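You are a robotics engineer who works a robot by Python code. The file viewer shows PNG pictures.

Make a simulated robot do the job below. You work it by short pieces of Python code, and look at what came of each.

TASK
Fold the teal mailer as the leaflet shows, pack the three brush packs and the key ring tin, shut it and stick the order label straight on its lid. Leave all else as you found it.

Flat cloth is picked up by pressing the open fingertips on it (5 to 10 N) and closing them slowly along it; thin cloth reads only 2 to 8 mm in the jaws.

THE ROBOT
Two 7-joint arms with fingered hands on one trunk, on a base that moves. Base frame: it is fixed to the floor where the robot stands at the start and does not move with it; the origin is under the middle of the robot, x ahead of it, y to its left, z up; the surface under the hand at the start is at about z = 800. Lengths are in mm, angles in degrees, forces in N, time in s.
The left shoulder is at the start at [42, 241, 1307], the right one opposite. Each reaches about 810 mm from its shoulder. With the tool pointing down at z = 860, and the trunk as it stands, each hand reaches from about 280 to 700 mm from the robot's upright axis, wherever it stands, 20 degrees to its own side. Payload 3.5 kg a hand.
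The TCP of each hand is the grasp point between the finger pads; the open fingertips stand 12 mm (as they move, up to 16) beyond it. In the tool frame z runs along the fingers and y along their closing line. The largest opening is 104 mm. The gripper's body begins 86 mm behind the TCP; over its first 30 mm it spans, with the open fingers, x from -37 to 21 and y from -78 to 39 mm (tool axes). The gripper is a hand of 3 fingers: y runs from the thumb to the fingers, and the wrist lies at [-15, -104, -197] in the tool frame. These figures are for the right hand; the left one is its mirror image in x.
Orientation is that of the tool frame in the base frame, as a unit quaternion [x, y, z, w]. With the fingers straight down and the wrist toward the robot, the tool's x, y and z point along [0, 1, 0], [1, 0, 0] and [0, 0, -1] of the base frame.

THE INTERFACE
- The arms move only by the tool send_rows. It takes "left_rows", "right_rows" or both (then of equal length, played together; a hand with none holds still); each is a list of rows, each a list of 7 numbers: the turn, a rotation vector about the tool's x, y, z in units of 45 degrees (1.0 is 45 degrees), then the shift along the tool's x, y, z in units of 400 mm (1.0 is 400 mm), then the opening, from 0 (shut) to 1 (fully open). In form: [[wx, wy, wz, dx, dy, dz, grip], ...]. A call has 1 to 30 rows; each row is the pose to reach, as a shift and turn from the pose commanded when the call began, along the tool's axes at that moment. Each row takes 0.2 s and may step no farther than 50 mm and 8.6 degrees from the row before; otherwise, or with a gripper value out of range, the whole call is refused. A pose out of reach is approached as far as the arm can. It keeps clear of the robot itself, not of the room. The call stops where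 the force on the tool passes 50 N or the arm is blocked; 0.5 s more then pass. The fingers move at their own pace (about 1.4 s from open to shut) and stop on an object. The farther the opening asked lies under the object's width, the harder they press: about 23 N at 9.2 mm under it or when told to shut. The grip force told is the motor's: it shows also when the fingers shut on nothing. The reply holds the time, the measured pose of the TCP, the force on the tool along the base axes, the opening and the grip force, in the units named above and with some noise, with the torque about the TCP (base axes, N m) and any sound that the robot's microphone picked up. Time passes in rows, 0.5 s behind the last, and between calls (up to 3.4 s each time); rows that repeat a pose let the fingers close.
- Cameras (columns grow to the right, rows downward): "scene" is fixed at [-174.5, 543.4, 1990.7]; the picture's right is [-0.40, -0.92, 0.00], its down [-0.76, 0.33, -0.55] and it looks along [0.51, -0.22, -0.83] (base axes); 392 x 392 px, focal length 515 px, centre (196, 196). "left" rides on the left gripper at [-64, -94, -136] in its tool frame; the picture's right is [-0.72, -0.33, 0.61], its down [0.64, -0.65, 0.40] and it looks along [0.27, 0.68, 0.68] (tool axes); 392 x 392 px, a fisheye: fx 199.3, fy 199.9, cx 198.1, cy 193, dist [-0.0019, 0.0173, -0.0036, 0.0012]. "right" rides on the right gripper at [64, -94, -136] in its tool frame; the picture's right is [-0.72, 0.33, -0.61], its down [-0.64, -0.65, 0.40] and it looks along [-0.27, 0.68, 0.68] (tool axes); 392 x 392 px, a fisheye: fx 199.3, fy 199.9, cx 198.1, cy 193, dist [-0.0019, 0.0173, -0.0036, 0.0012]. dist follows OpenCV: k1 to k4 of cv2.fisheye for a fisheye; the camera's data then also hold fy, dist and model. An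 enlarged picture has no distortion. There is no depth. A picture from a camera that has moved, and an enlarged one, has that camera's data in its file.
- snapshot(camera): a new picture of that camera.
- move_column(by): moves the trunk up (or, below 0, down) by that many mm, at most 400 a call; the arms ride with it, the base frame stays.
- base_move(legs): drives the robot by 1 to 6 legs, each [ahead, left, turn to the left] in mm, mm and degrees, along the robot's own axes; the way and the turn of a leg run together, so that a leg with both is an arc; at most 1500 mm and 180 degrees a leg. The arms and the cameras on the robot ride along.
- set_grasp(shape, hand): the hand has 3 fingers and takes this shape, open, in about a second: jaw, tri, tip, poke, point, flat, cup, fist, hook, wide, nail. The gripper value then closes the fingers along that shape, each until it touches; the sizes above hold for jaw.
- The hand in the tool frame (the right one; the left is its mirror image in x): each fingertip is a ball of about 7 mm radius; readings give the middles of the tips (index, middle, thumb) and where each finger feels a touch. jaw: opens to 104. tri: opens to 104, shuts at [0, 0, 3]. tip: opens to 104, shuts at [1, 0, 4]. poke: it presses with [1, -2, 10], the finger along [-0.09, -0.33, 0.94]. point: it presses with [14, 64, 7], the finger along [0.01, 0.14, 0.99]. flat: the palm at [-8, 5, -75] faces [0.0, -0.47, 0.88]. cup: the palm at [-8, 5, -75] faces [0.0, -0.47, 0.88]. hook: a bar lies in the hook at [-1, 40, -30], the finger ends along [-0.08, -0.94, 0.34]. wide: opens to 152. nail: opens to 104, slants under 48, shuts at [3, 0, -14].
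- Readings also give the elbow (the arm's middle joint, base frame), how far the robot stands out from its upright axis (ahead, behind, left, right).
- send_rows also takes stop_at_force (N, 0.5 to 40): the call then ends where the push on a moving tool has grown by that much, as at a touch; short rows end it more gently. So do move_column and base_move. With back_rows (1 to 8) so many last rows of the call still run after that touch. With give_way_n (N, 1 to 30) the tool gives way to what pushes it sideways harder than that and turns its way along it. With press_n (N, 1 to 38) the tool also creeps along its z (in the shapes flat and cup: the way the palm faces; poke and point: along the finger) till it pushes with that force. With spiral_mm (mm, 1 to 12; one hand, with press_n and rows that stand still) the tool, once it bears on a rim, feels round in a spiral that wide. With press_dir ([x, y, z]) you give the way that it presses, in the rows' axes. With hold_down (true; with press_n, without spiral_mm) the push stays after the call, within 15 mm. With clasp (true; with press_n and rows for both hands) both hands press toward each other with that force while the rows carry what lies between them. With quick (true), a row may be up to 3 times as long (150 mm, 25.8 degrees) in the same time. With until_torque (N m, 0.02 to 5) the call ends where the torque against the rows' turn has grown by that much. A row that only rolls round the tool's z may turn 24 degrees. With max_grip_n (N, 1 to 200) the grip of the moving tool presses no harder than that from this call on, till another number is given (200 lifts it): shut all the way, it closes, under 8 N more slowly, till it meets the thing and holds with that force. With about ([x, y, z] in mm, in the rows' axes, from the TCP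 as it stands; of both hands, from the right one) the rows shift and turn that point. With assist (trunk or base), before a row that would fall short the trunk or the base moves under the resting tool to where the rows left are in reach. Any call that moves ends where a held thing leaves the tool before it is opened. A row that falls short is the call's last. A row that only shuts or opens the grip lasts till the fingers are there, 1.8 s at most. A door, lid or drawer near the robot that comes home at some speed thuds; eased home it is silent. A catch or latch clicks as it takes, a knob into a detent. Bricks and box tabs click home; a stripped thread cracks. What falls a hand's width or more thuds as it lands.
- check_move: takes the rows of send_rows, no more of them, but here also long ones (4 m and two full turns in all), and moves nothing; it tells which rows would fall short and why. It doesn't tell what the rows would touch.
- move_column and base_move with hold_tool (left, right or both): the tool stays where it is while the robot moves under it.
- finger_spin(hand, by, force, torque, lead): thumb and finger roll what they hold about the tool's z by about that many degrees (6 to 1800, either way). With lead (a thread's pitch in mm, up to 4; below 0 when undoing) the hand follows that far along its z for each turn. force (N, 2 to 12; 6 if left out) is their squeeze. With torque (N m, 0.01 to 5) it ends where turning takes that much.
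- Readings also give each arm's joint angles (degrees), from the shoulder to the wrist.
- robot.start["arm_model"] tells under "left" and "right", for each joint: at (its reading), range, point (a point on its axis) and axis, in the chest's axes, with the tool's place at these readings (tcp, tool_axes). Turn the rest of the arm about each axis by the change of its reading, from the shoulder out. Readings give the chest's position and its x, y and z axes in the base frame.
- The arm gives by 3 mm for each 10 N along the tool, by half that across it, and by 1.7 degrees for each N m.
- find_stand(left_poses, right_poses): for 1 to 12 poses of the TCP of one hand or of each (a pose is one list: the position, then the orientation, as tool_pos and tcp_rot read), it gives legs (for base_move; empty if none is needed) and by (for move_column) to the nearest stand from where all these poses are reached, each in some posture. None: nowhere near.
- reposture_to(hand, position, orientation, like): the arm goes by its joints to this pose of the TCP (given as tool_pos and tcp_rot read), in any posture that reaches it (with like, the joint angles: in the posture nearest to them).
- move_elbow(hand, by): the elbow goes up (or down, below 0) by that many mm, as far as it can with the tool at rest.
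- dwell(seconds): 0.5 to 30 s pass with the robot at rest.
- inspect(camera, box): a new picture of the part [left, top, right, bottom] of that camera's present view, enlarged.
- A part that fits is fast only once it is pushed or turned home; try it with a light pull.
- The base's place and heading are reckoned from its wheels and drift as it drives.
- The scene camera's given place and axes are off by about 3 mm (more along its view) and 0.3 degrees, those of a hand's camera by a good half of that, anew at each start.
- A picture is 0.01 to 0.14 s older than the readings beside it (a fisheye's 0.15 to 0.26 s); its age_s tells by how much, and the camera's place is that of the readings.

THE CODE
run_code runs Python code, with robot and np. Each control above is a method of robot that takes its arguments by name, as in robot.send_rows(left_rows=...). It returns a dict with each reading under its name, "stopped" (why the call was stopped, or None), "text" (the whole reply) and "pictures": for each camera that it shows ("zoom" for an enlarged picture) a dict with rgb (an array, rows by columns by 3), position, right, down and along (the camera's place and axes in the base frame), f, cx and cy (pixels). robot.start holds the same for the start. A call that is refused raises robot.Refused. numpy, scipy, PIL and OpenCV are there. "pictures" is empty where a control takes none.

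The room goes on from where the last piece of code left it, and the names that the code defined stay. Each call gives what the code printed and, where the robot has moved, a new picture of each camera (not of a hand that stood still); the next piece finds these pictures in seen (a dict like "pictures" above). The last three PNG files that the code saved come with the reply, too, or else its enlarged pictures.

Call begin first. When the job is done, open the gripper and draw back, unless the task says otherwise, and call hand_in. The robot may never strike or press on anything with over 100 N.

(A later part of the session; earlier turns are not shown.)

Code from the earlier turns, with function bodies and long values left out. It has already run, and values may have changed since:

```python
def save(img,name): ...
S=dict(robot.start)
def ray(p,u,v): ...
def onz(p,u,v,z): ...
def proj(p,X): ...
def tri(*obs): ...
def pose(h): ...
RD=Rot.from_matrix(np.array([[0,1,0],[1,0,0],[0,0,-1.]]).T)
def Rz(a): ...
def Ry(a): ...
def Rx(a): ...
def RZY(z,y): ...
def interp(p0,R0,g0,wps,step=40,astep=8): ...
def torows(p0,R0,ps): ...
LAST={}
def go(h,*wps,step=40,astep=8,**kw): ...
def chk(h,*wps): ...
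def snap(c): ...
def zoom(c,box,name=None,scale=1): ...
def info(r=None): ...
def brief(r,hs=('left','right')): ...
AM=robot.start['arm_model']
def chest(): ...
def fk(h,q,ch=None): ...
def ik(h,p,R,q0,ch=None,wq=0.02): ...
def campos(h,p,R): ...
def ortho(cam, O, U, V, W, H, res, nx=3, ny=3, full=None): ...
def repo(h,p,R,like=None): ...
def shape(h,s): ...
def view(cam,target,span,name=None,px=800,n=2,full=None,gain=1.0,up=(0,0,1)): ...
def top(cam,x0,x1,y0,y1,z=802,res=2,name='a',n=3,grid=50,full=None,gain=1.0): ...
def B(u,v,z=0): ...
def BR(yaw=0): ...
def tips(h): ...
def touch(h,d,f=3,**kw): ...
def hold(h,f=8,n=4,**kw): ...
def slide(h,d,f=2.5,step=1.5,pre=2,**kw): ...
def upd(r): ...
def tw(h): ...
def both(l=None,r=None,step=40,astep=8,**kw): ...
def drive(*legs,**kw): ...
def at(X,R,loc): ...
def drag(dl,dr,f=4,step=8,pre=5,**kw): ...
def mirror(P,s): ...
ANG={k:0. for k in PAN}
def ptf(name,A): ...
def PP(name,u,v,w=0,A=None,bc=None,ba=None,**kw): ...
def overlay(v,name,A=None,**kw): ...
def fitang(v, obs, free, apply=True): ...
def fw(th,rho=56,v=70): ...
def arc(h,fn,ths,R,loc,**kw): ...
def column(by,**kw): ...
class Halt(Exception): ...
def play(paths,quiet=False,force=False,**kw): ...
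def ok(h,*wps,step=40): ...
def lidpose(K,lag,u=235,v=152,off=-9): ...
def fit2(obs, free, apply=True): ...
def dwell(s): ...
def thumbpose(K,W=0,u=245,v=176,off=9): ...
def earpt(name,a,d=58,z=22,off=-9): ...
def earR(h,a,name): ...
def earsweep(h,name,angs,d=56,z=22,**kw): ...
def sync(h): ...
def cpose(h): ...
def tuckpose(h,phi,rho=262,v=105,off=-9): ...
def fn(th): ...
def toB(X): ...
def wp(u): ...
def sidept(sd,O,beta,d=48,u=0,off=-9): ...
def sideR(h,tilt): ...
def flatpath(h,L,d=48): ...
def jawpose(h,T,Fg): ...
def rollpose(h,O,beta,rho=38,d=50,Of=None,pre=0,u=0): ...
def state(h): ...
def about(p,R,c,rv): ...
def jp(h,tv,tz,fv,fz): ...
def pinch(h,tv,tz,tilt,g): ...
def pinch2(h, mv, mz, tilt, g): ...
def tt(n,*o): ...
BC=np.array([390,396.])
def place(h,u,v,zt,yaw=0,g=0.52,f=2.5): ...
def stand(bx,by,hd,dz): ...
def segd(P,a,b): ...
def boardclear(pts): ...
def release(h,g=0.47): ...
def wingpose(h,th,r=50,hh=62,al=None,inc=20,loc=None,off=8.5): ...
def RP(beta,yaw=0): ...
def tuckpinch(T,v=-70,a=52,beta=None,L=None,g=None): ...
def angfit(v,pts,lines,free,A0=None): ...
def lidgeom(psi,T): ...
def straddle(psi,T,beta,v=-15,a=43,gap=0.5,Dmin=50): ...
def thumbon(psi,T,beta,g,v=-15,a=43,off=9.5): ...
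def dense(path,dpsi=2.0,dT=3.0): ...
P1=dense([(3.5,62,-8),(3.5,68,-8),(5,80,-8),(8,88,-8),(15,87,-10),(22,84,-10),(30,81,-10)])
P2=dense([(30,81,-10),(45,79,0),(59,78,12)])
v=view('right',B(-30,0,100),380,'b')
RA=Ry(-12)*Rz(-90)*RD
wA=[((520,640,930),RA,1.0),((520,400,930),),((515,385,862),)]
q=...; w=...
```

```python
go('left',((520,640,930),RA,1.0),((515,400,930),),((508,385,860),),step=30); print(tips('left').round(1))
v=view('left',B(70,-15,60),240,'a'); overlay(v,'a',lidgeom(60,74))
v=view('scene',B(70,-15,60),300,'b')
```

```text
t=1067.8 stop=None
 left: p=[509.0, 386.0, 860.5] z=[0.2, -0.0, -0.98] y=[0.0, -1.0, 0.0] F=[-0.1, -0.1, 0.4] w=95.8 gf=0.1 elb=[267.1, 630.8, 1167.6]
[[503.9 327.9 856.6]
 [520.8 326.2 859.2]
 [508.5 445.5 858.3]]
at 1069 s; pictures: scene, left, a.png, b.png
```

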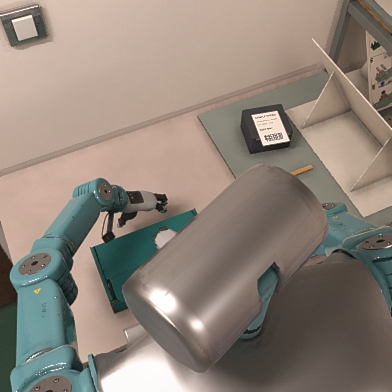

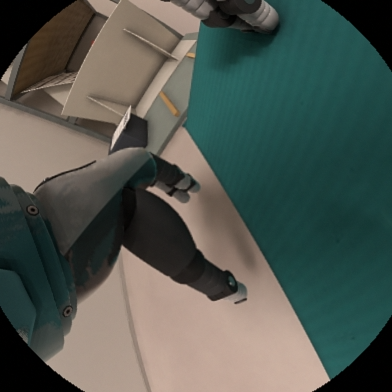

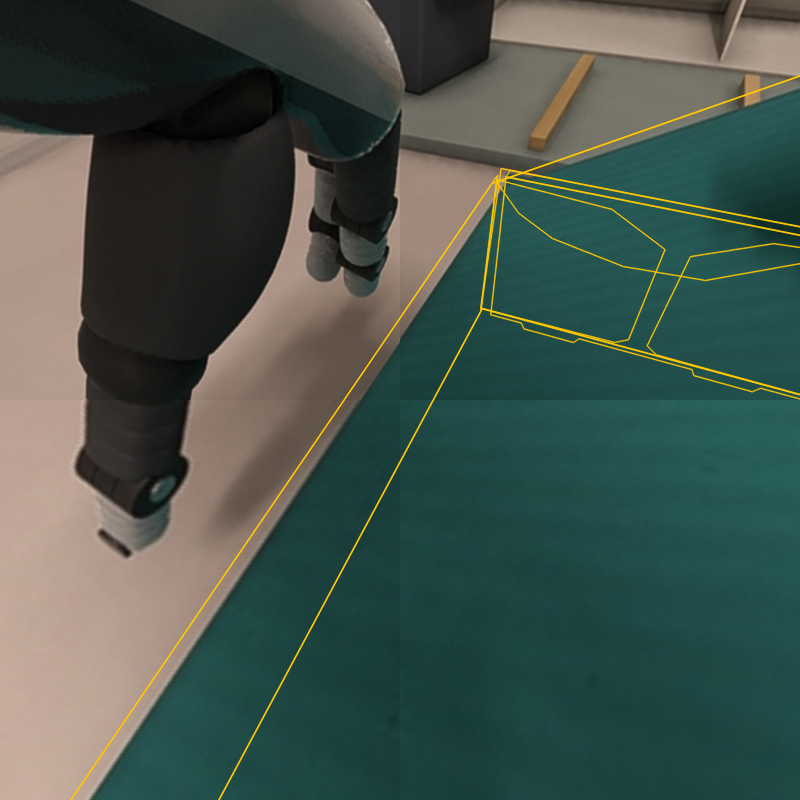

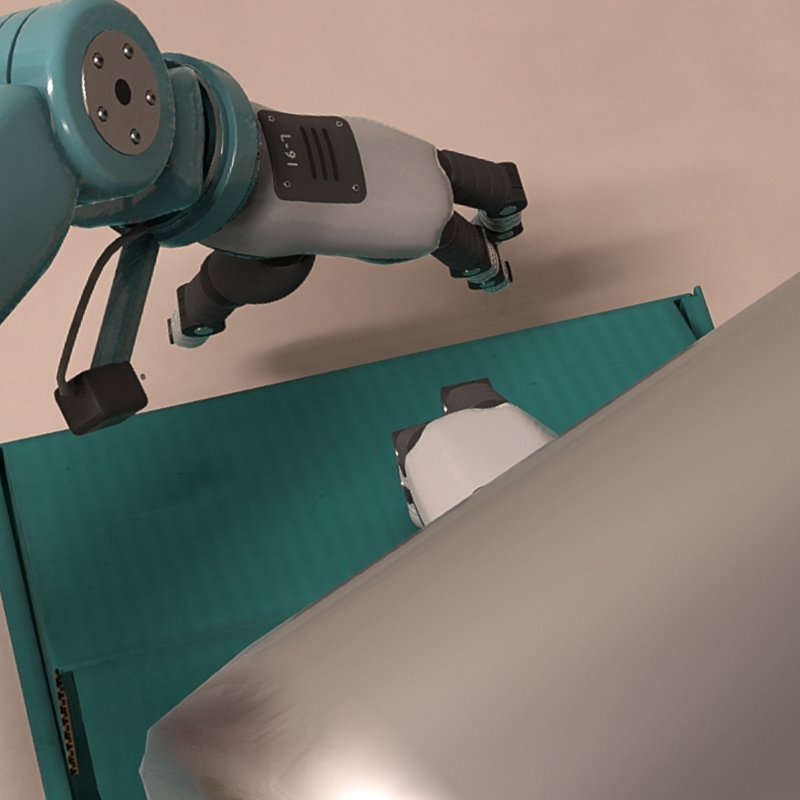

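```python
RA=Rz(2.2)*Ry(-12)*Rz(-90)*RD
go('left',((494,386,858),RA),step=6,quiet=True)
for x in (488,485,482,479):
    go('left',((x,386,858),RA),step=3,quiet=True); print(pose('left')[0],S['left_touch'],S['left_wrist_force'],S['right_wrist_force'])
    if S['left_touch'] is not None: break
v=view('left',B(70,-15,60),240,'a'); overlay(v,'a',lidgeom(60,74))
```

```text
[490.2 386.6 858.7] None [-0.2, 0.2, 0.2] [-0.4, 0.5, 1.2]
[486.7 386.6 858.3] None [0.2, 0.7, -0.7] [-1.0, 0.4, 1.6]
[482.3 386.  858.7] [[-12.7, 50.8, -18.1], None, [-8.8, -54.5, -17.1]] [0.9, 0.7, 0.1] [-0.1, 0.7, 0.7]
at 1075 s; pictures: scene, left, a.png
```

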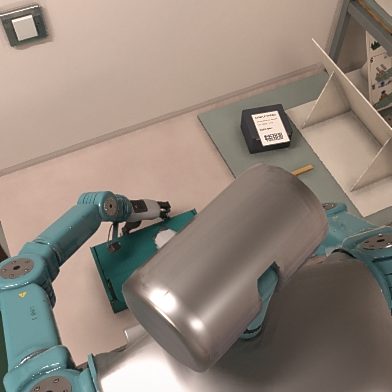

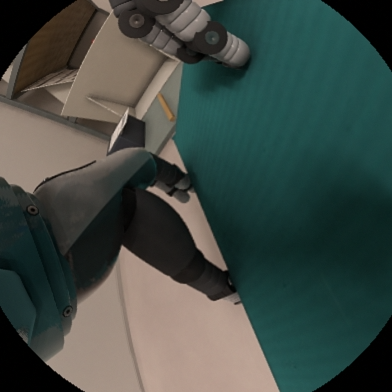

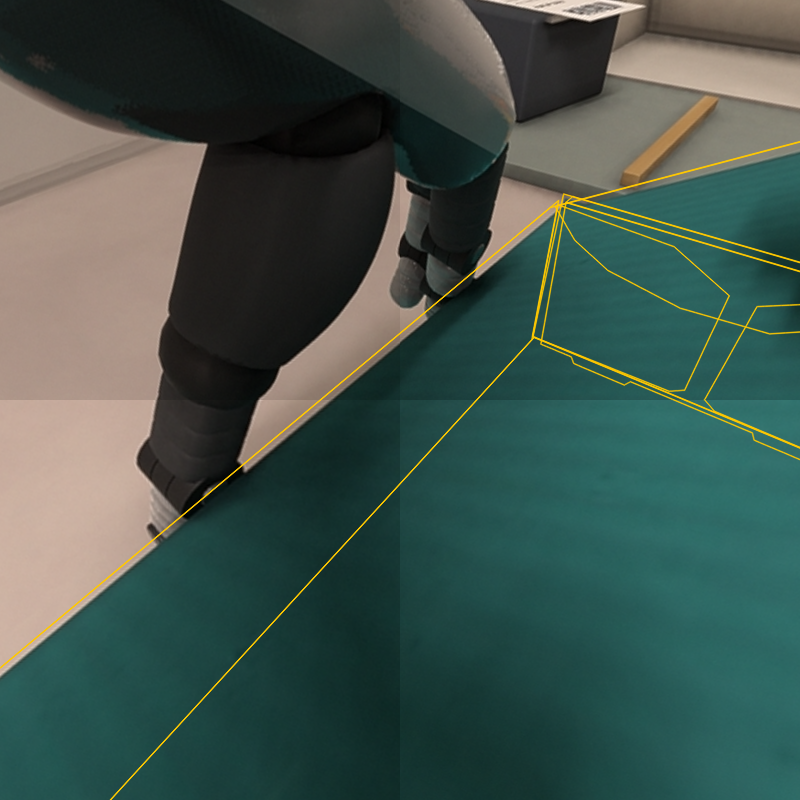

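```python
ANG['K']=90.5
from scipy.optimize import brentq
def straddle2(psi,T,g=0.5,v=-15,a=43,offf=9.2):
    A=lidgeom(psi,T); D=15+103*g
    Pt=PP('T',299.5+a,v,-9.5,A); Cn=PP('L',299.5,v,0,A); nrm=PP('L',299.5,v,-1,A)-Cn
    def f(b):
        R=RP(b); return (Pt+R.apply([0,D,1])-Cn)@nrm-offf
    b=brentq(f,-20,60); R=RP(b)
    return at(Pt,R,[0,-D/2,3]),R,g
A=lidgeom(60.5,74); Cn=PP('L',299.5,-15,0,A)
tp=tips('right'); dl=(PP('L',149.8,-15,0,A)-Cn)/149.7; dt=(PP('T',366.5,-15,0,A)-Cn)/67
print('c',((tp[:2]-Cn)@dl).round(1),'a',((tp[2]-Cn)@dt).round(1),'off',((tp[:2]-Cn)@(PP('L',299.5,-15,-1,A)-Cn)).round(1),((tp[2]-Cn)@(PP('T',299.5,-15,-1,A)-Cn)).round(1))
for ps,T in[(60.5,74),(60.5,90),(61,108),(69,108)]:
    w=straddle2(ps,T); print(ps,T,w[0].round(1),w[1].as_matrix()[:,2].round(2),'tip',toB(PP('T',366.5,0,-1.5,lidgeom(ps,T))).round(1))
print(cpose('right')[0])
go('right',*[straddle2(60.5,T) for T in np.arange(76,110,2.5)]); print(S['right_touch'],S['left_wrist_force'])
v=view('right',B(-60,20,90),300,'b'); overlay(v,'b',lidgeom(60.5,108))
v=view('scene',B(-30,100,90),200,'a'); overlay(v,'a',lidgeom(60.5,108))
```

```text
c [32.8 31.5] a 37.0 off [9.5 9.5] 9.0
60.5 74 [329.9 383.5 937.2] [ 0.3  0.  -0.9] tip [-102.5    0.   101.8]
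60.5 90 [336.3 383.5 930.8] [ 0.4  0.  -0.9] tip [-87.9   0.   90.1]
61 108 [347.1 383.5 922.8] [ 0.4  0.  -0.9] tip [-68.5   0.   81.1]
69 108 [341.5 383.5 905.7] [ 0.5  0.  -0.8] tip [-68.1   0.   60.8]
[335.9 383.5 936. ]
t=1080.0 stop=None
 right: p=[346.5, 382.6, 923.7] z=[0.41, 0.0, -0.91] y=[0.91, 0.0, 0.41] F=[-3.9, -0.2, 1.4] w=51.9 gf=0.0 elb=[180.4, 90.7, 1083.9]
[None, None, [0.5, -30.0, 6.6]] [2.4, 0.3, 0.2]
at 1082 s; pictures: scene, right, left, b.png, a.png
```

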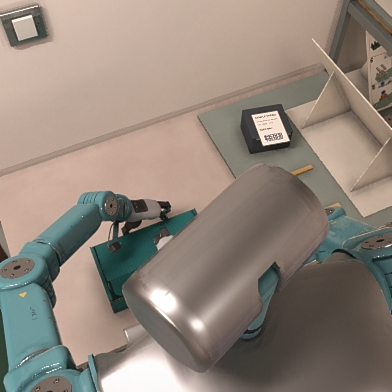

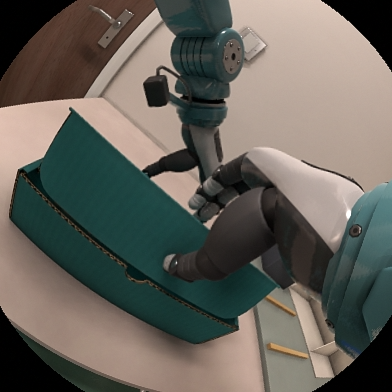

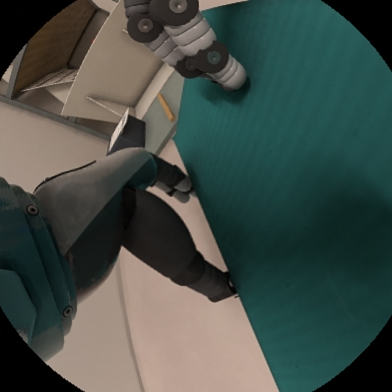

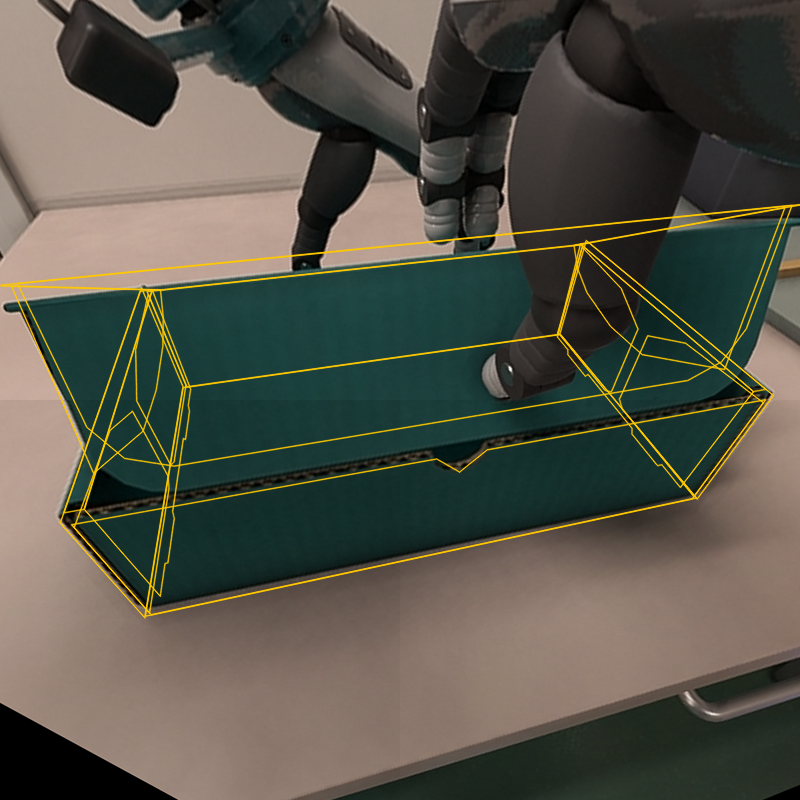

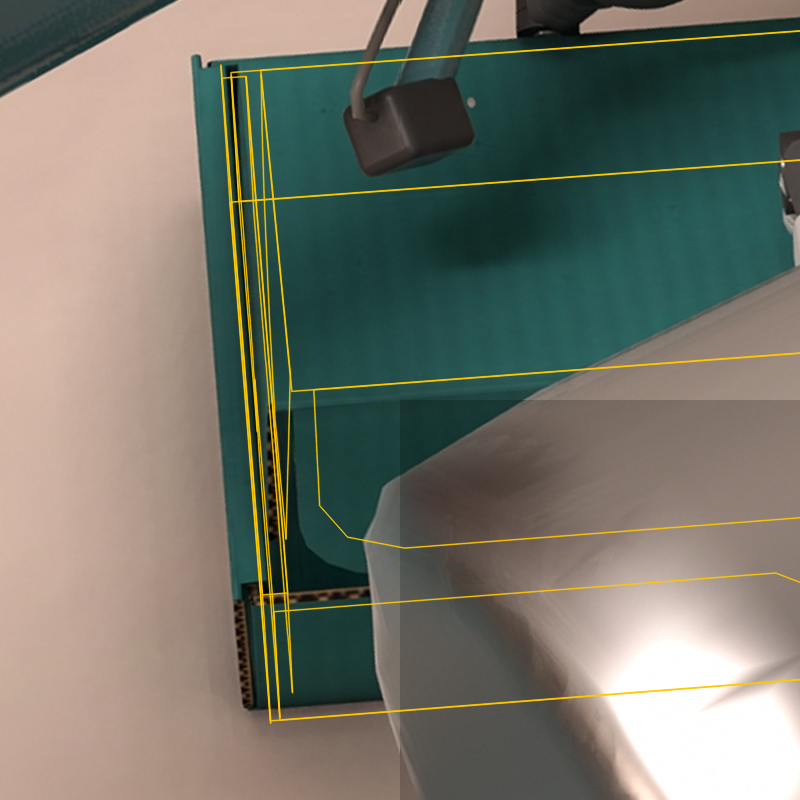

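```python
go('right',*[straddle2(ps,108) for ps in np.arange(61.5,68,1.0)]); print(S['right_touch'],S['left_wrist_force'],tips('right').round(1))
v=view('right',B(-60,20,80),300,'b'); overlay(v,'b',lidgeom(69,105))
v=view('scene',B(-30,100,90),200,'a')
```

```text
t=1085.5 stop=None
 right: p=[343.1, 383.5, 908.3] z=[0.51, 0.0, -0.86] y=[0.86, 0.0, 0.51] F=[-1.4, -0.1, 1.8] w=52.1 gf=0.1 elb=[171.0, 91.3, 1077.4]
[None, None, [-0.4, -29.0, 6.6]] [2.9, -0.7, 1.3] [[373.8 388.4 921.9]
 [372.4 372.1 922.1]
 [315.6 383.7 888.3]]
at 1087 s; pictures: scene, right, b.png, a.png
```

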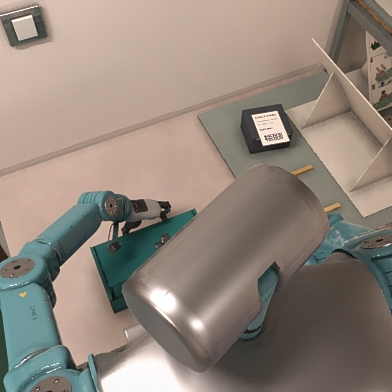

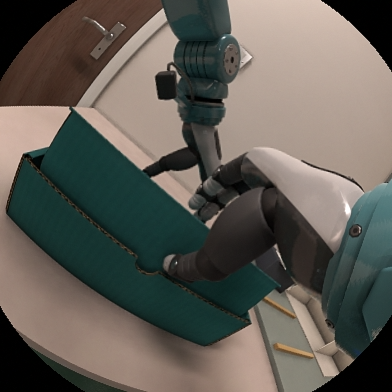

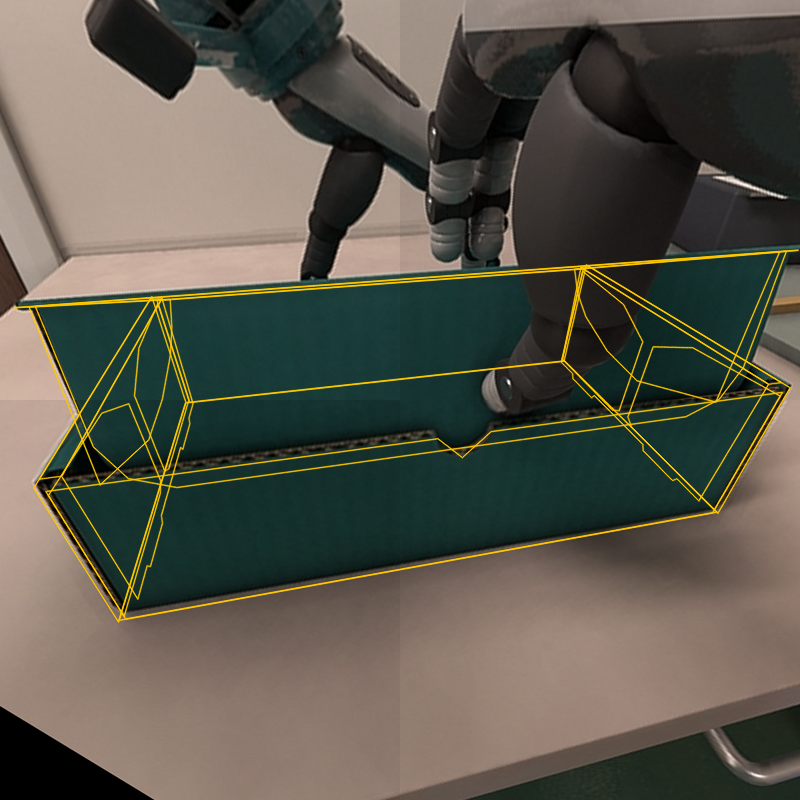

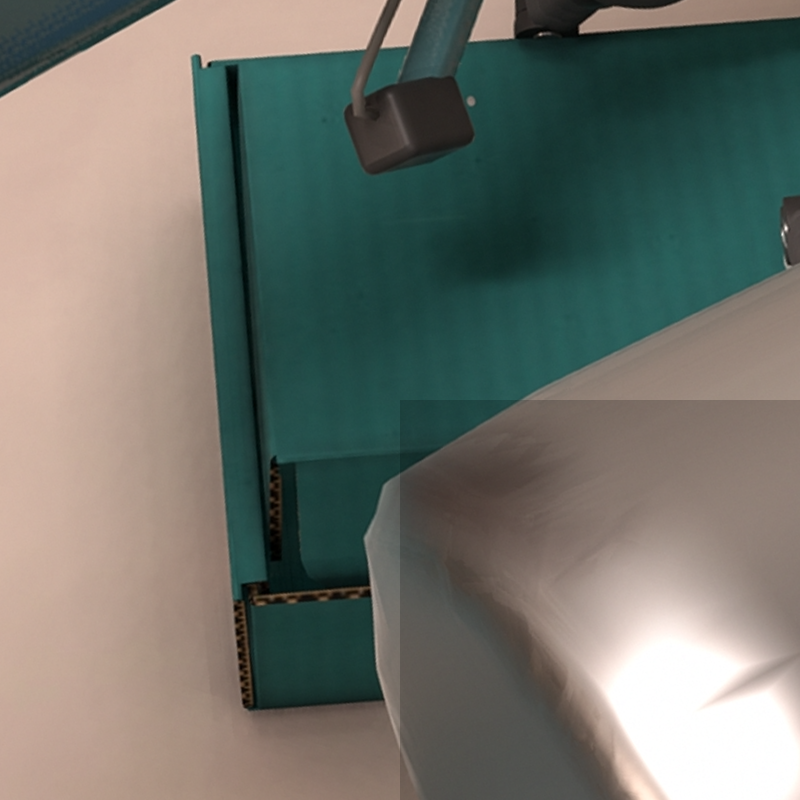

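```python
BC[0]=392; ANG['K']=90
def fingeron(psi,c,beta,g,v=-10,off=9.0):
    A=lidgeom(psi,100); R=RP(beta); D=15+103*g
    return at(PP('L',299.5-c,v,-off,A),R,[-2.5,D/2,4]),R,g
p,R=cpose('right')
go('right',(p+[-6,0,-0.5],),(p+[-13,0,-1.5],),step=3); print(S['right_touch'],tips('right').round(1))
w=fingeron(71,30,26,0.5,v=-17); print(w[0],cpose('right')[0])
go('right',w,fingeron(72,28,22,0.5,v=-17),step=3,astep=2,quiet=True)
w=fingeron(73,27,20,0.7,v=-17); go('right',w,w,quiet=True)
go('right',*[fingeron(ps,27,20,0.7,v=-17) for ps in np.arange(74,81,1.0)]); print(S['right_touch'],S['left_wrist_force'])
v=view('right',B(-60,20,70),320,'b'); overlay(v,'b',lidgeom(80,97))
v=view('scene',B(-30,100,90),200,'a')
```

```text
t=1090.8 stop=None
 right: p=[329.3, 383.0, 908.1] z=[0.52, 0.0, -0.85] y=[0.85, 0.0, 0.52] F=[0.3, 0.1, 1.3] w=51.8 gf=0.1 elb=[166.5, 95.7, 1070.7]
[[5.8, 28.5, 7.1], [-11.9, 29.1, 8.0], None] [[359.9 388.4 922. ]
 [360.2 371.9 922.4]
 [301.9 383.2 887.9]]
[327.4 384.  910.5] [329.4 383.5 907.5]
t=1095.0 stop=None
 right: p=[308.7, 384.6, 893.2] z=[0.35, 0.0, -0.94] y=[0.94, 0.0, 0.35] F=[1.5, 0.4, 3.0] w=72.6 gf=0.1 elb=[161.6, 90.7, 1069.9]
[[5.9, 39.4, 10.7], [-10.2, 43.5, 12.0], None] [0.7, 0.1, 0.4]
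at 1097 s; pictures: scene, right, left, b.png, a.png
```

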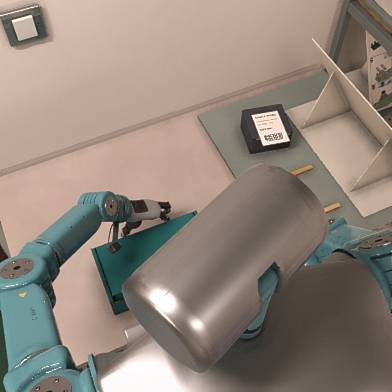

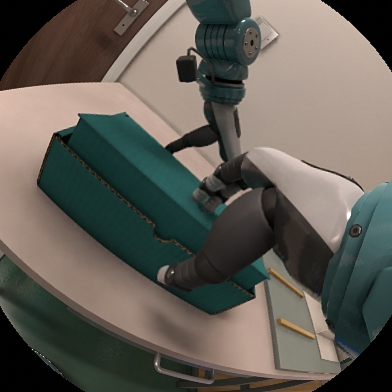

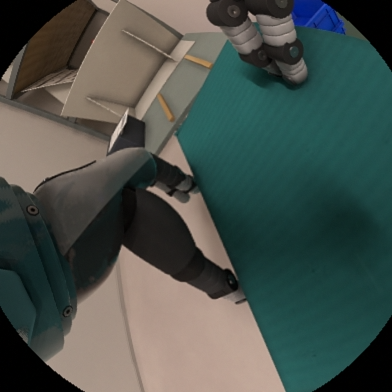

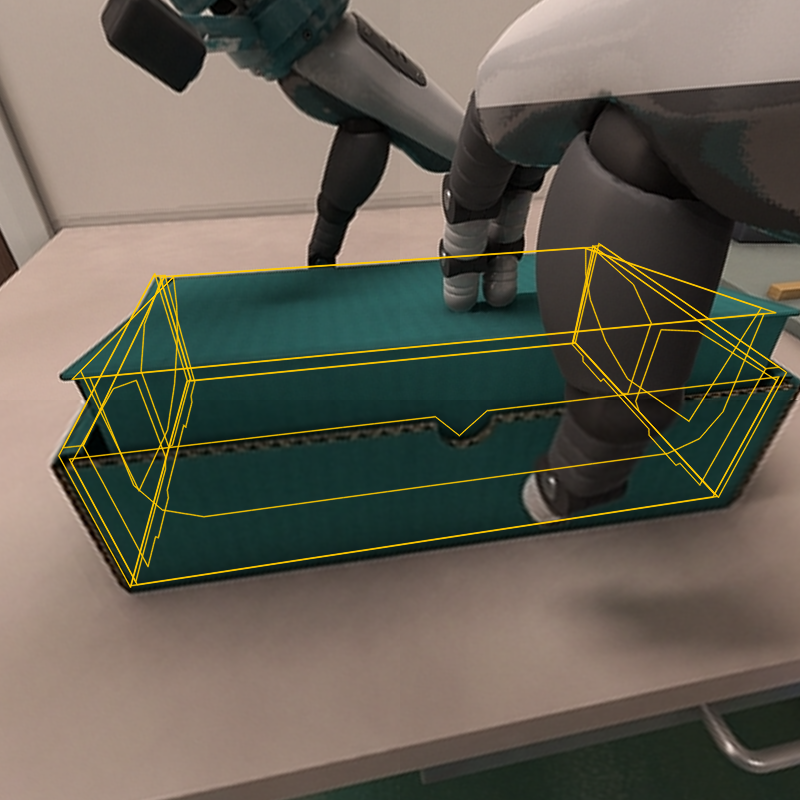

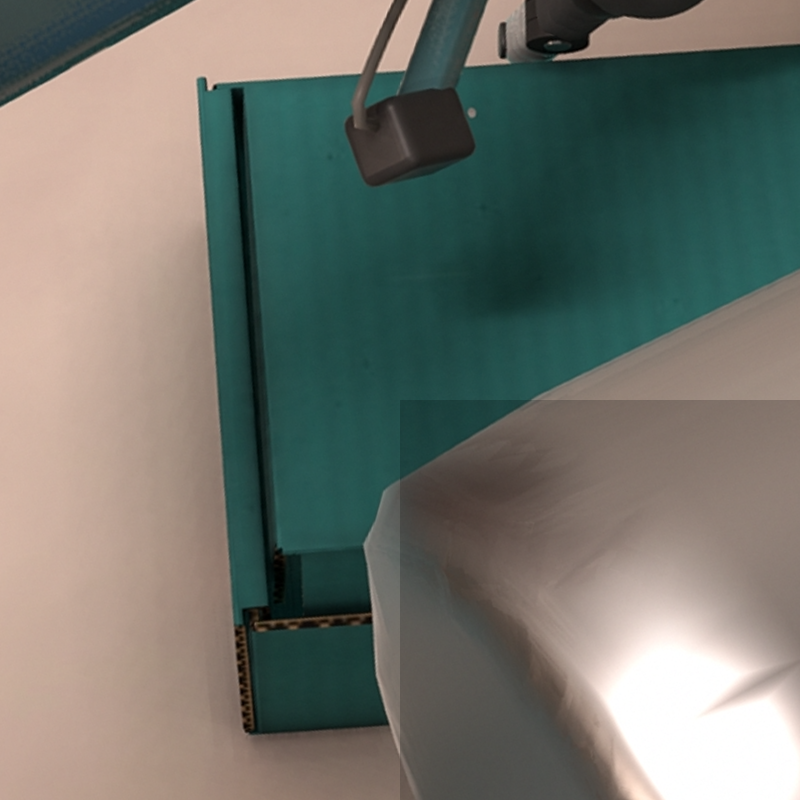

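```python
BC[0]=388
print(tips('right').round(1))
p,R=cpose('right')
go('right',(p+[-0.5,0,-15],),step=3,stop_at_force=6); print(tips('right').round(1))
if not LAST['r']['stopped']:
    go('right',(p+[-0.5,0,-28],),step=2,stop_at_force=5); print(tips('right').round(1))
v=view('right',B(-60,20,70),340,'b'); overlay(v,'b',lidgeom(90,90))
v=view('scene',B(-10,100,80),220,'a')
```

```text
[[350.7 390.7 904. ]
 [350.9 373.6 903.9]
 [268.  384.2 875.7]]
t=1100.2 stop=None
 right: p=[307.5, 384.1, 878.1] z=[0.34, 0.0, -0.94] y=[0.94, 0.0, 0.34] F=[0.8, 1.2, 1.5] w=71.9 gf=0.1 elb=[159.9, 93.4, 1064.5]
[[349.5 390.2 888.7]
 [349.3 373.3 888.9]
 [266.8 383.7 860.7]]
t=1102.7 stop=stopped in row 7 (right hand): the force on the tool changed by as much as was asked; the commanded pose now lies on the row's line, as far along as the tool got
 right: p=[307.2, 383.2, 869.1] z=[0.35, -0.0, -0.94] y=[0.94, -0.0, 0.35] F=[-0.2, -0.6, 1.9] w=72.1 gf=0.0 elb=[157.1, 95.6, 1069.2]
[[349.3 389.  881.5]
 [349.9 372.4 881.5]
 [266.7 383.  851.3]]
at 1104 s; pictures: scene, right, b.png, a.png
```

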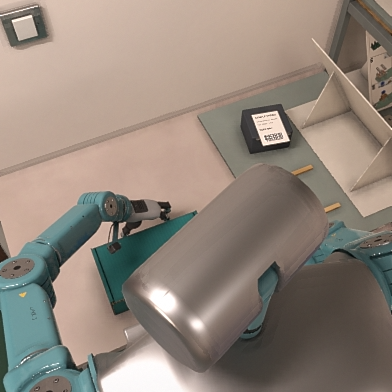

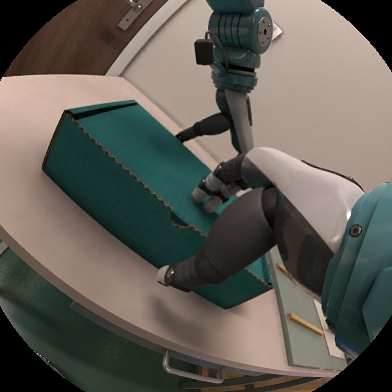

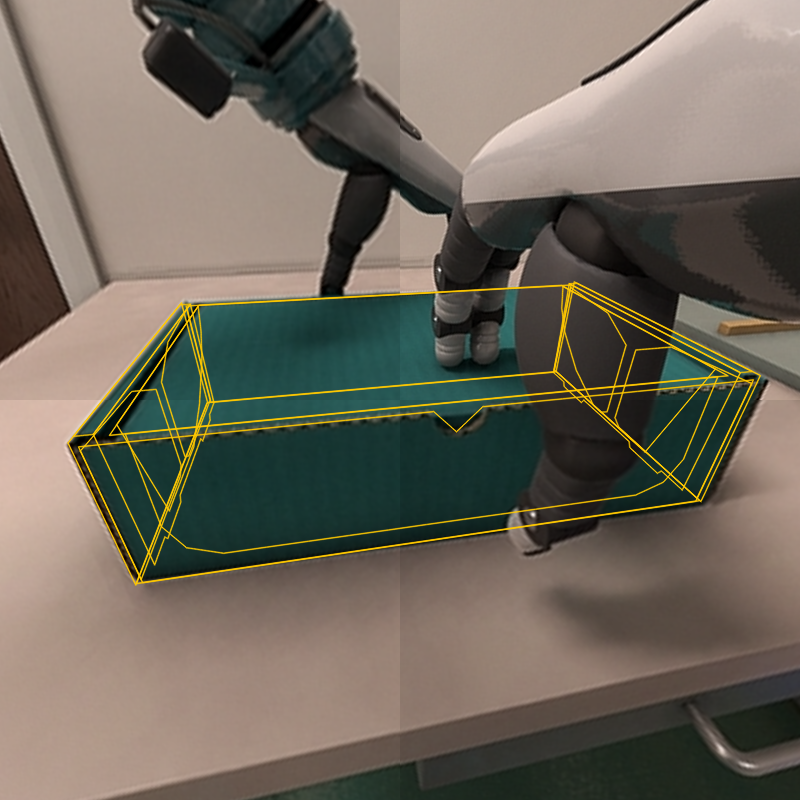

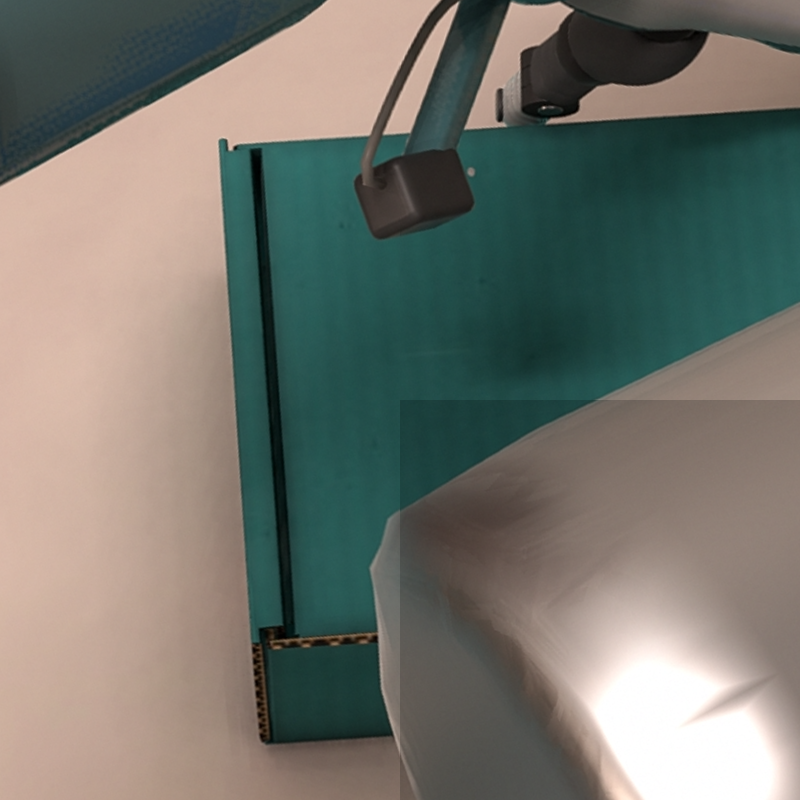

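```python
r=dwell(15); print(S['right_wrist_force'],S.get('right_mean force'),S['right_touch'])
p,R=pose('right')
for dz in(3,6,10,16):
    go('right',(p+[0,0,dz],),step=2,quiet=True); print(dz,tips('right')[0].round(1),S['right_touch'])
go('right',(p+[-10,0,70],),step=20,quiet=True)
go('left',((510,386,865),),((515,400,930),),((480,660,920),Rz(-80)*RD),((430,680,870),),step=30,quiet=True)
v=view('left',B(0,60,70),320,'a'); overlay(v,'c',lidgeom(90,90))
v=view('right',B(-20,0,70),380,'b')
```

```text
[-0.4, -1.3, 3.5] [-0.15, -0.46, 2.22] [None, [-9.1, 43.7, 12.0], None]
3 [350.  389.5 882.5] None
6 [350.1 390.3 886. ] None
10 [351.9 390.9 889.4] None
16 [348.  387.6 897.6] None
Traceback (most recent call last):
  File "code182", line 5, in <module>
    go('right',(p+[-10,0,70],),step=20,quiet=True)
    ~~^^^^^^^^^^^^^^^^^^^^^^^^^^^^^^^^^^^^^^^^^^^^
  File "code5", line 57, in go
    return play({h:interp(p0,R0,G[h],wps,step,astep)},**kw)
  File "code49", line 13, in play
    if 'would fall short' in t: raise Halt('check: '+t[:400])
                                ^^^^^^^^^^^^^^^^^^^^^^^^^^^^^
Halt: check: right hand would fall short: row 2, 3 (row 2: the arm would meet the robot's body; short by 16.0 mm and 0.0 degrees; the last pose is in reach with the trunk moved by 50.0 mm; with assist the robot looks for a place from which the rows are in reach)
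right fingertips at the last pose, as now bent (base frame): [[338.0, 388.0, 951.0], [338.0, 371.0, 951.0], [254.0, 382.0, 921.0]]
at 1125 s; pictures: scene, right
```

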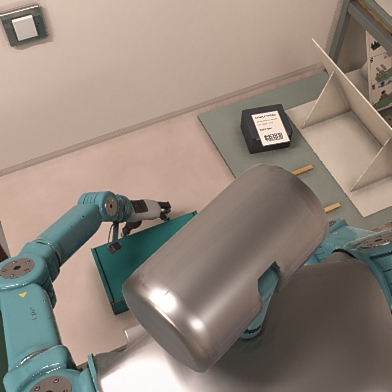

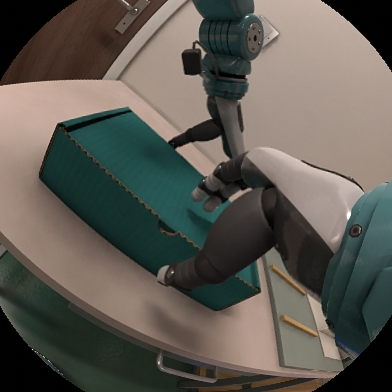

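```python
go('right',((325,350,925),RP(8)),((340,200,940),Rz(20)*RD),step=25,quiet=True)
go('left',((510,386,865),),((515,400,930),),((480,660,920),Rz(-80)*RD),((430,690,850),),step=30,quiet=True)
v=view('left',B(0,60,70),300,'a')
v=view('right',B(-10,-20,70),360,'b')
top('right',290,490,240,560,z=875,res=3,name='c'); info()
```

```text
left_joint angles: [57.5, 46.7, -83.5, 61.6, 120.9, -51.5, -88.1]
    left_elbow: [188.9, 838.7, 1186.3]
    right_joint angles: [52.2, 62.1, -84.2, 128.3, 23.5, -56.7, 61.7]
    right_elbow: [126.2, -96.1, 1207.2]
    left joints allow a turn about the tool's z of: [40.0, -30.0]
    trunk travel left (down, up): [-412.0, 342.0]
    robot x, y, heading: [-39.9, 405.7, -0.3]
    stands out: [511.0, 240.0, 504.0, 556.0]
    chest position: [-19.5, 401.6, 1318.8]
at 1135 s; pictures: scene, right, left, a.png, b.png, c.png
```

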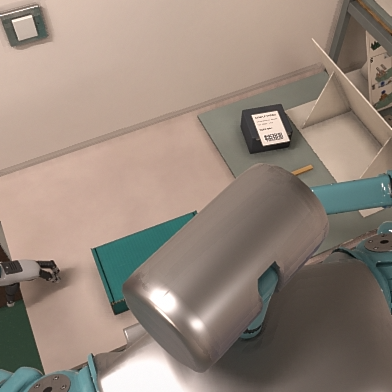

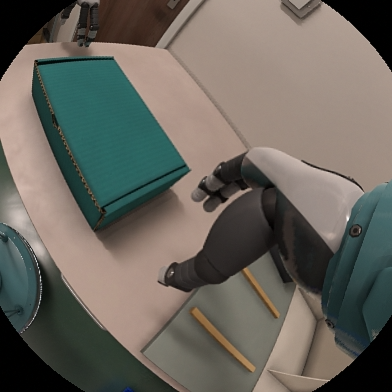

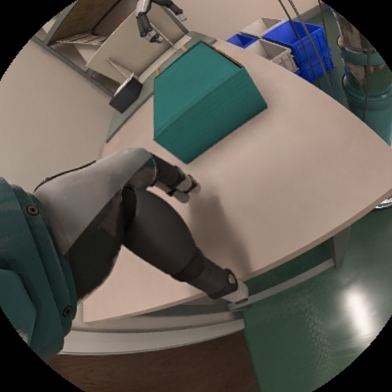

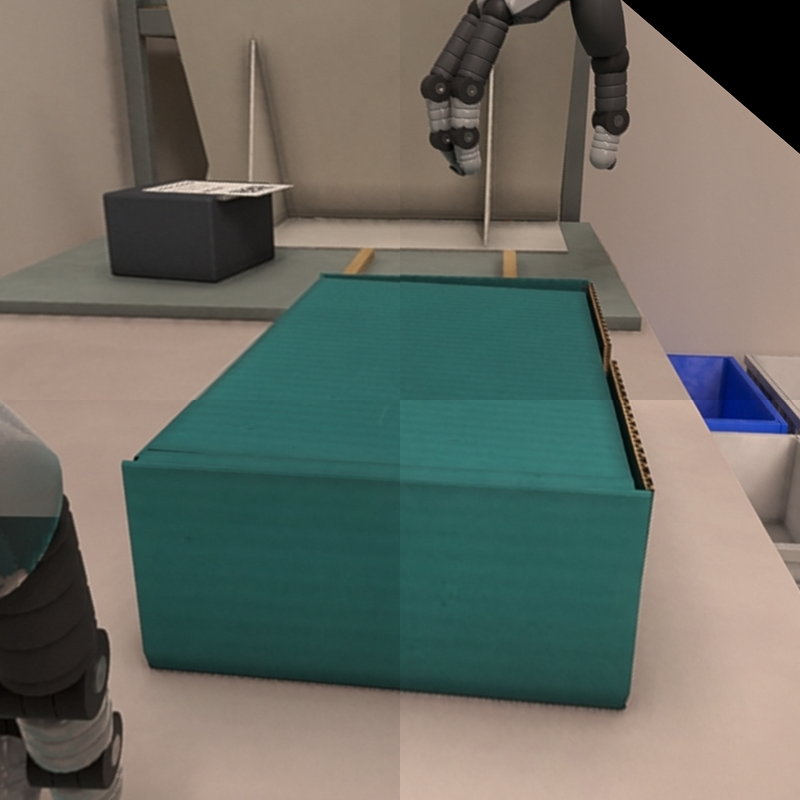

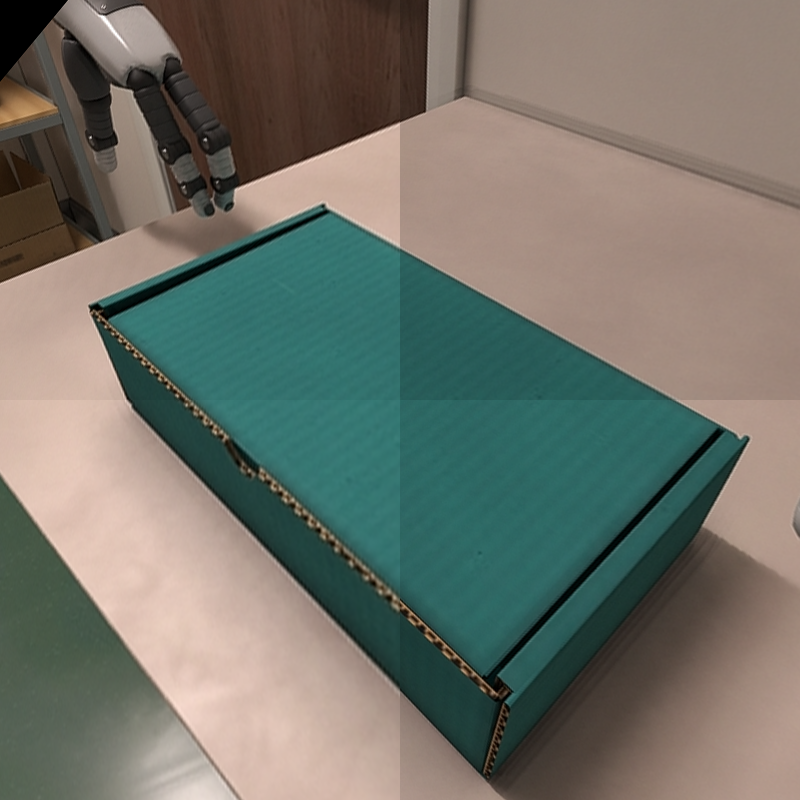

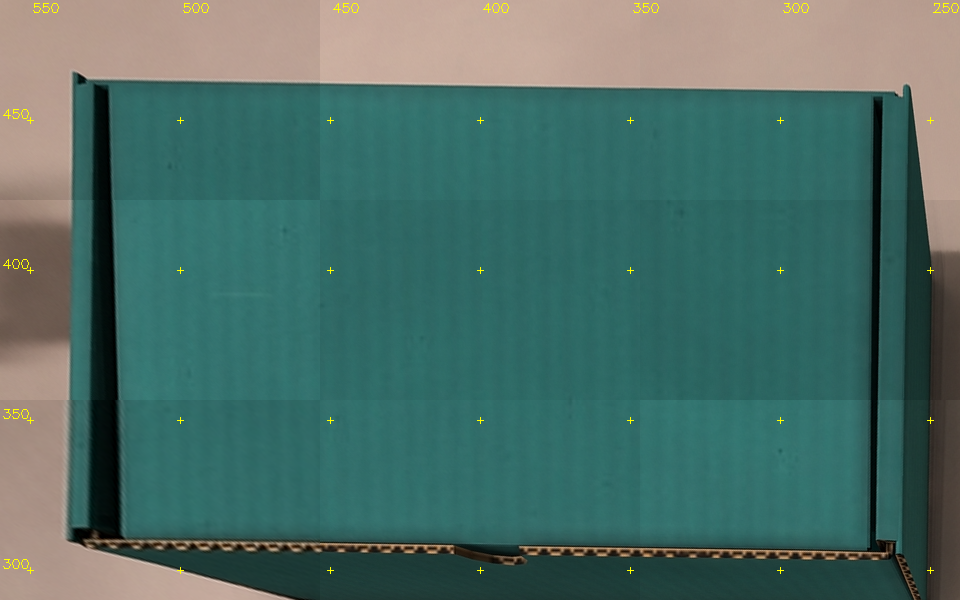

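```python
BC[:]=[384.5,398.3]; BA=-0.95
def RL_(pitch,yaw):  # thumb on top, fingers below, pointing ahead and down by pitch
    b=np.radians(pitch); return Rz(yaw)*RZY([np.cos(b),0,-np.sin(b)],[-np.sin(b),0,-np.cos(b)])
rng=np.random.default_rng(0); rg=np.array(AM['right']['range'])
poses=[(np.array([520,-22,886.]),RL_(8,-11.4)),(np.array([572,-33,886.]),RL_(8,-11.4)),(np.array([480,-15,930.]),RL_(8,-11.4)),(np.array([400,200,950.]),RL_(15,-5)),(np.array([340,380,900.]),RL_(22,-1))]
sols=[]
for k in range(14):
    q0=np.r_[30,20,-40,90,rng.uniform(-160,160),rng.uniform(-100,100),rng.uniform(-170,170)]
    q,e1,e2=ik('right',*poses[0],q0)
    if e1<0.5 and e2<0.5:
        out=[np.round(q)];good=True
        for p,R in poses[1:]:
            q,e1,e2=ik('right',p,R,q); out.append(np.round(q)); good&=e1<0.5
        print(good,out[0],out[1],out[-1],np.round(fk('right',out[1])[2][3]))
v=view('left',(600,-30,880),170,'a',n=1)
v=view('right',(600,-30,880),170,'b',n=1)
```

```text
True [  15.   36.  -22.   81.   14.  -42. -144.] [  27.   33.  -25.   65.   19.  -38. -152.] [   7.    2.  -54.  106.  -20.  -89. -127.] [ 128.    6. 1091.]
True [  15.   38.  -24.   81.   14.  -42. -142.] [  27.   34.  -27.   65.   19.  -37. -150.] [   8.    3.  -55.  106.  -20.  -89. -126.] [ 126.    3. 1093.]
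False [ 16.   0.  25.  81.   8. -50. 162.] [ 27.   4.  25.  65.   6. -45. 162.] [-21. -23. -19. 115. -20. -63. 172.] [ 144.  127. 1054.]
True [  15.   36.  -22.   81.   14.  -42. -144.] [  27.   33.  -25.   65.   19.  -38. -151.] [   8.    2.  -54.  106.  -20.  -89. -127.] [ 128.    6. 1091.]
False [ 13.   7.  16.  81.  10. -49. 172.] [ 25.   9.  15.  65.   9. -44. 170.] [-21. -23. -19. 115. -20. -63. 172.] [ 135.  106. 1053.]
True [  21.   45.  -38.   81.   13.  -39. -129.] [  32.   39.  -41.   65.   20.  -35. -138.] [  16.    7.  -63.  106.  -14.  -92. -117.] [ 137.  -15. 1112.]
True [  34.   52.  -62.   81.   11.  -37. -109.] [  43.   45.  -66.   65.   21.  -31. -119.] [  31.   12.  -79.  106.   -1.  -94. -100.] [ 156.  -34. 1147.]
False [ 13.   7.  16.  81.  10. -49. 172.] [ 25.   9.  15.  65.   9. -44. 170.] [-21. -23. -19. 115. -20. -63. 172.] [ 135.  106. 1053.]
at 1139 s; pictures: a.png, b.png
```

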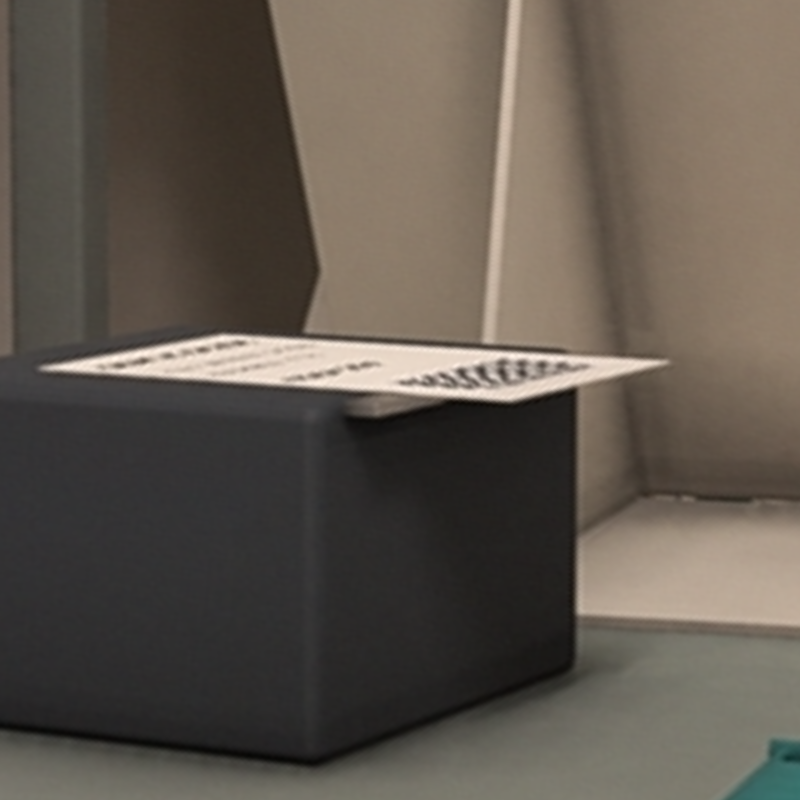

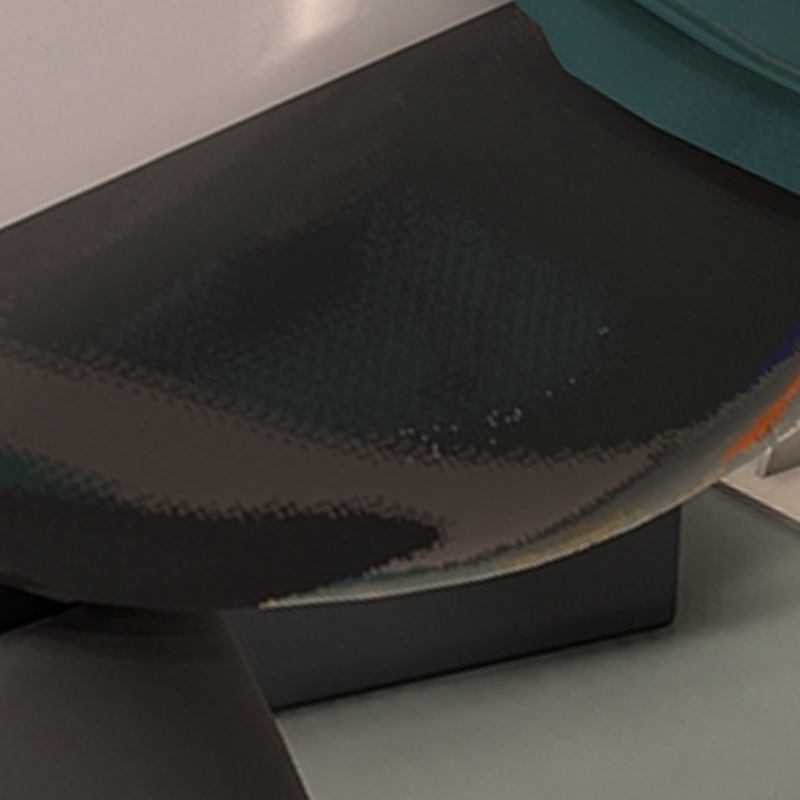

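```python
go('right',((400,150,1030),RP(20,0),0.3),step=30,quiet=True); 
qa=np.array(S['right_joint angles'],float); print(qa)
pT,RT=np.array([470,100,1010.]),RL_(10,-8)
qb,e1,e2=ik('right',pT,RT,[25,40,-50,100,10,-60,-120]); print(qb.round(),e1,e2)
W=[]
for s in np.linspace(0,1,29)[1:]:
    p,R,pts=fk('right',qa+(qb-qa)*s); W.append((p,R))
print(np.round([w[0] for w in W[::3]]))
print(ok('right',*W[:14]))
```

```text
[ 50.4  67.7 -76.  135.8   3.9 -68.4  83.5]
[  27.   51.  -44.  119.   15.  -73. -118.] 0.00317430882570031 0.0005171799270511739
[[ 400.  147. 1027.]
 [ 405.  134. 1020.]
 [ 411.  122. 1017.]
 [ 418.  110. 1017.]
 [ 427.  101. 1019.]
 [ 437.   95. 1020.]
 [ 447.   92. 1022.]
 [ 456.   92. 1021.]
 [ 464.   95. 1017.]
 [ 470.  100. 1010.]]
ok
at 1142 s; pictures: scene, right
```

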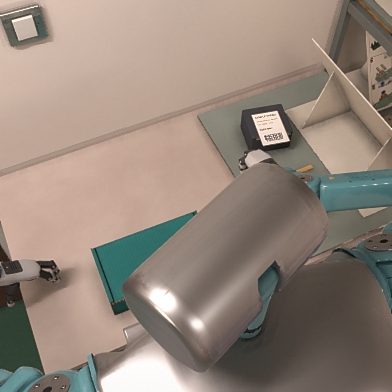

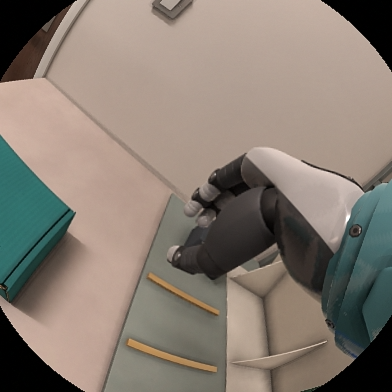

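```python
go('right',*W); info()
R=RL_(8,-11.4)
go('right',((490,10,945),R,0.3),step=30); info(); dwell(0.5)
va=view('right',(610,-40,886),200,'a',n=1); print(va['position'])
top('right',530,720,-130,60,z=886.4,res=4.5,name='b',n=1)
```

```text
t=1150.4 stop=None
 right: p=[469.3, 97.9, 1010.1] z=[0.97, -0.14, -0.18] y=[-0.18, 0.02, -0.98] F=[-0.8, -0.3, -0.1] w=32.1 gf=0.1 elb=[183.5, -78.5, 1287.1]
    left_joint angles: [57.6, 46.7, -83.6, 61.8, 120.7, -51.5, -87.8]
    left_elbow: [186.8, 840.1, 1185.9]
    right_joint angles: [88.2, 56.5, -119.6, 119.4, 20.7, -61.6, -79.9]
    right_elbow: [183.5, -78.5, 1287.1]
    right joints allow a turn about the tool's z of: [60.0, -100.0]
    trunk travel left (down, up): [-412.0, 342.0]
    robot x, y, heading: [-39.9, 405.7, -0.3]
    stands out: [528.0, 240.0, 504.0, 551.0]
    chest position: [-18.4, 401.4, 1316.3]
t=1152.3 stop=None
 right: p=[489.4, 8.8, 946.8] z=[0.97, -0.19, -0.15] y=[-0.15, 0.02, -0.99] F=[-0.1, 0.3, 0.2] w=32.1 gf=0.1 elb=[161.9, -88.2, 1260.6]
    left_joint angles: [57.6, 46.7, -83.6, 61.8, 120.7, -51.5, -87.8]
    left_elbow: [186.8, 840.1, 1185.9]
    right_joint angles: [79.1, 59.9, -119.9, 102.6, 10.2, -46.1, -75.7]
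    right_elbow: [161.9, -88.2, 1260.6]
    right joints allow a turn about the tool's z of: [40.0, -160.0]
    trunk travel left (down, up): [-412.0, 342.0]
    robot x, y, heading: [-39.9, 405.7, -0.3]
    stands out: [547.0, 240.0, 504.0, 563.0]
    chest position: [-18.3, 401.5, 1316.3]
[ 358.4  -27.9 1061.3]
at 1154 s; pictures: scene, right, a.png, b.png
```

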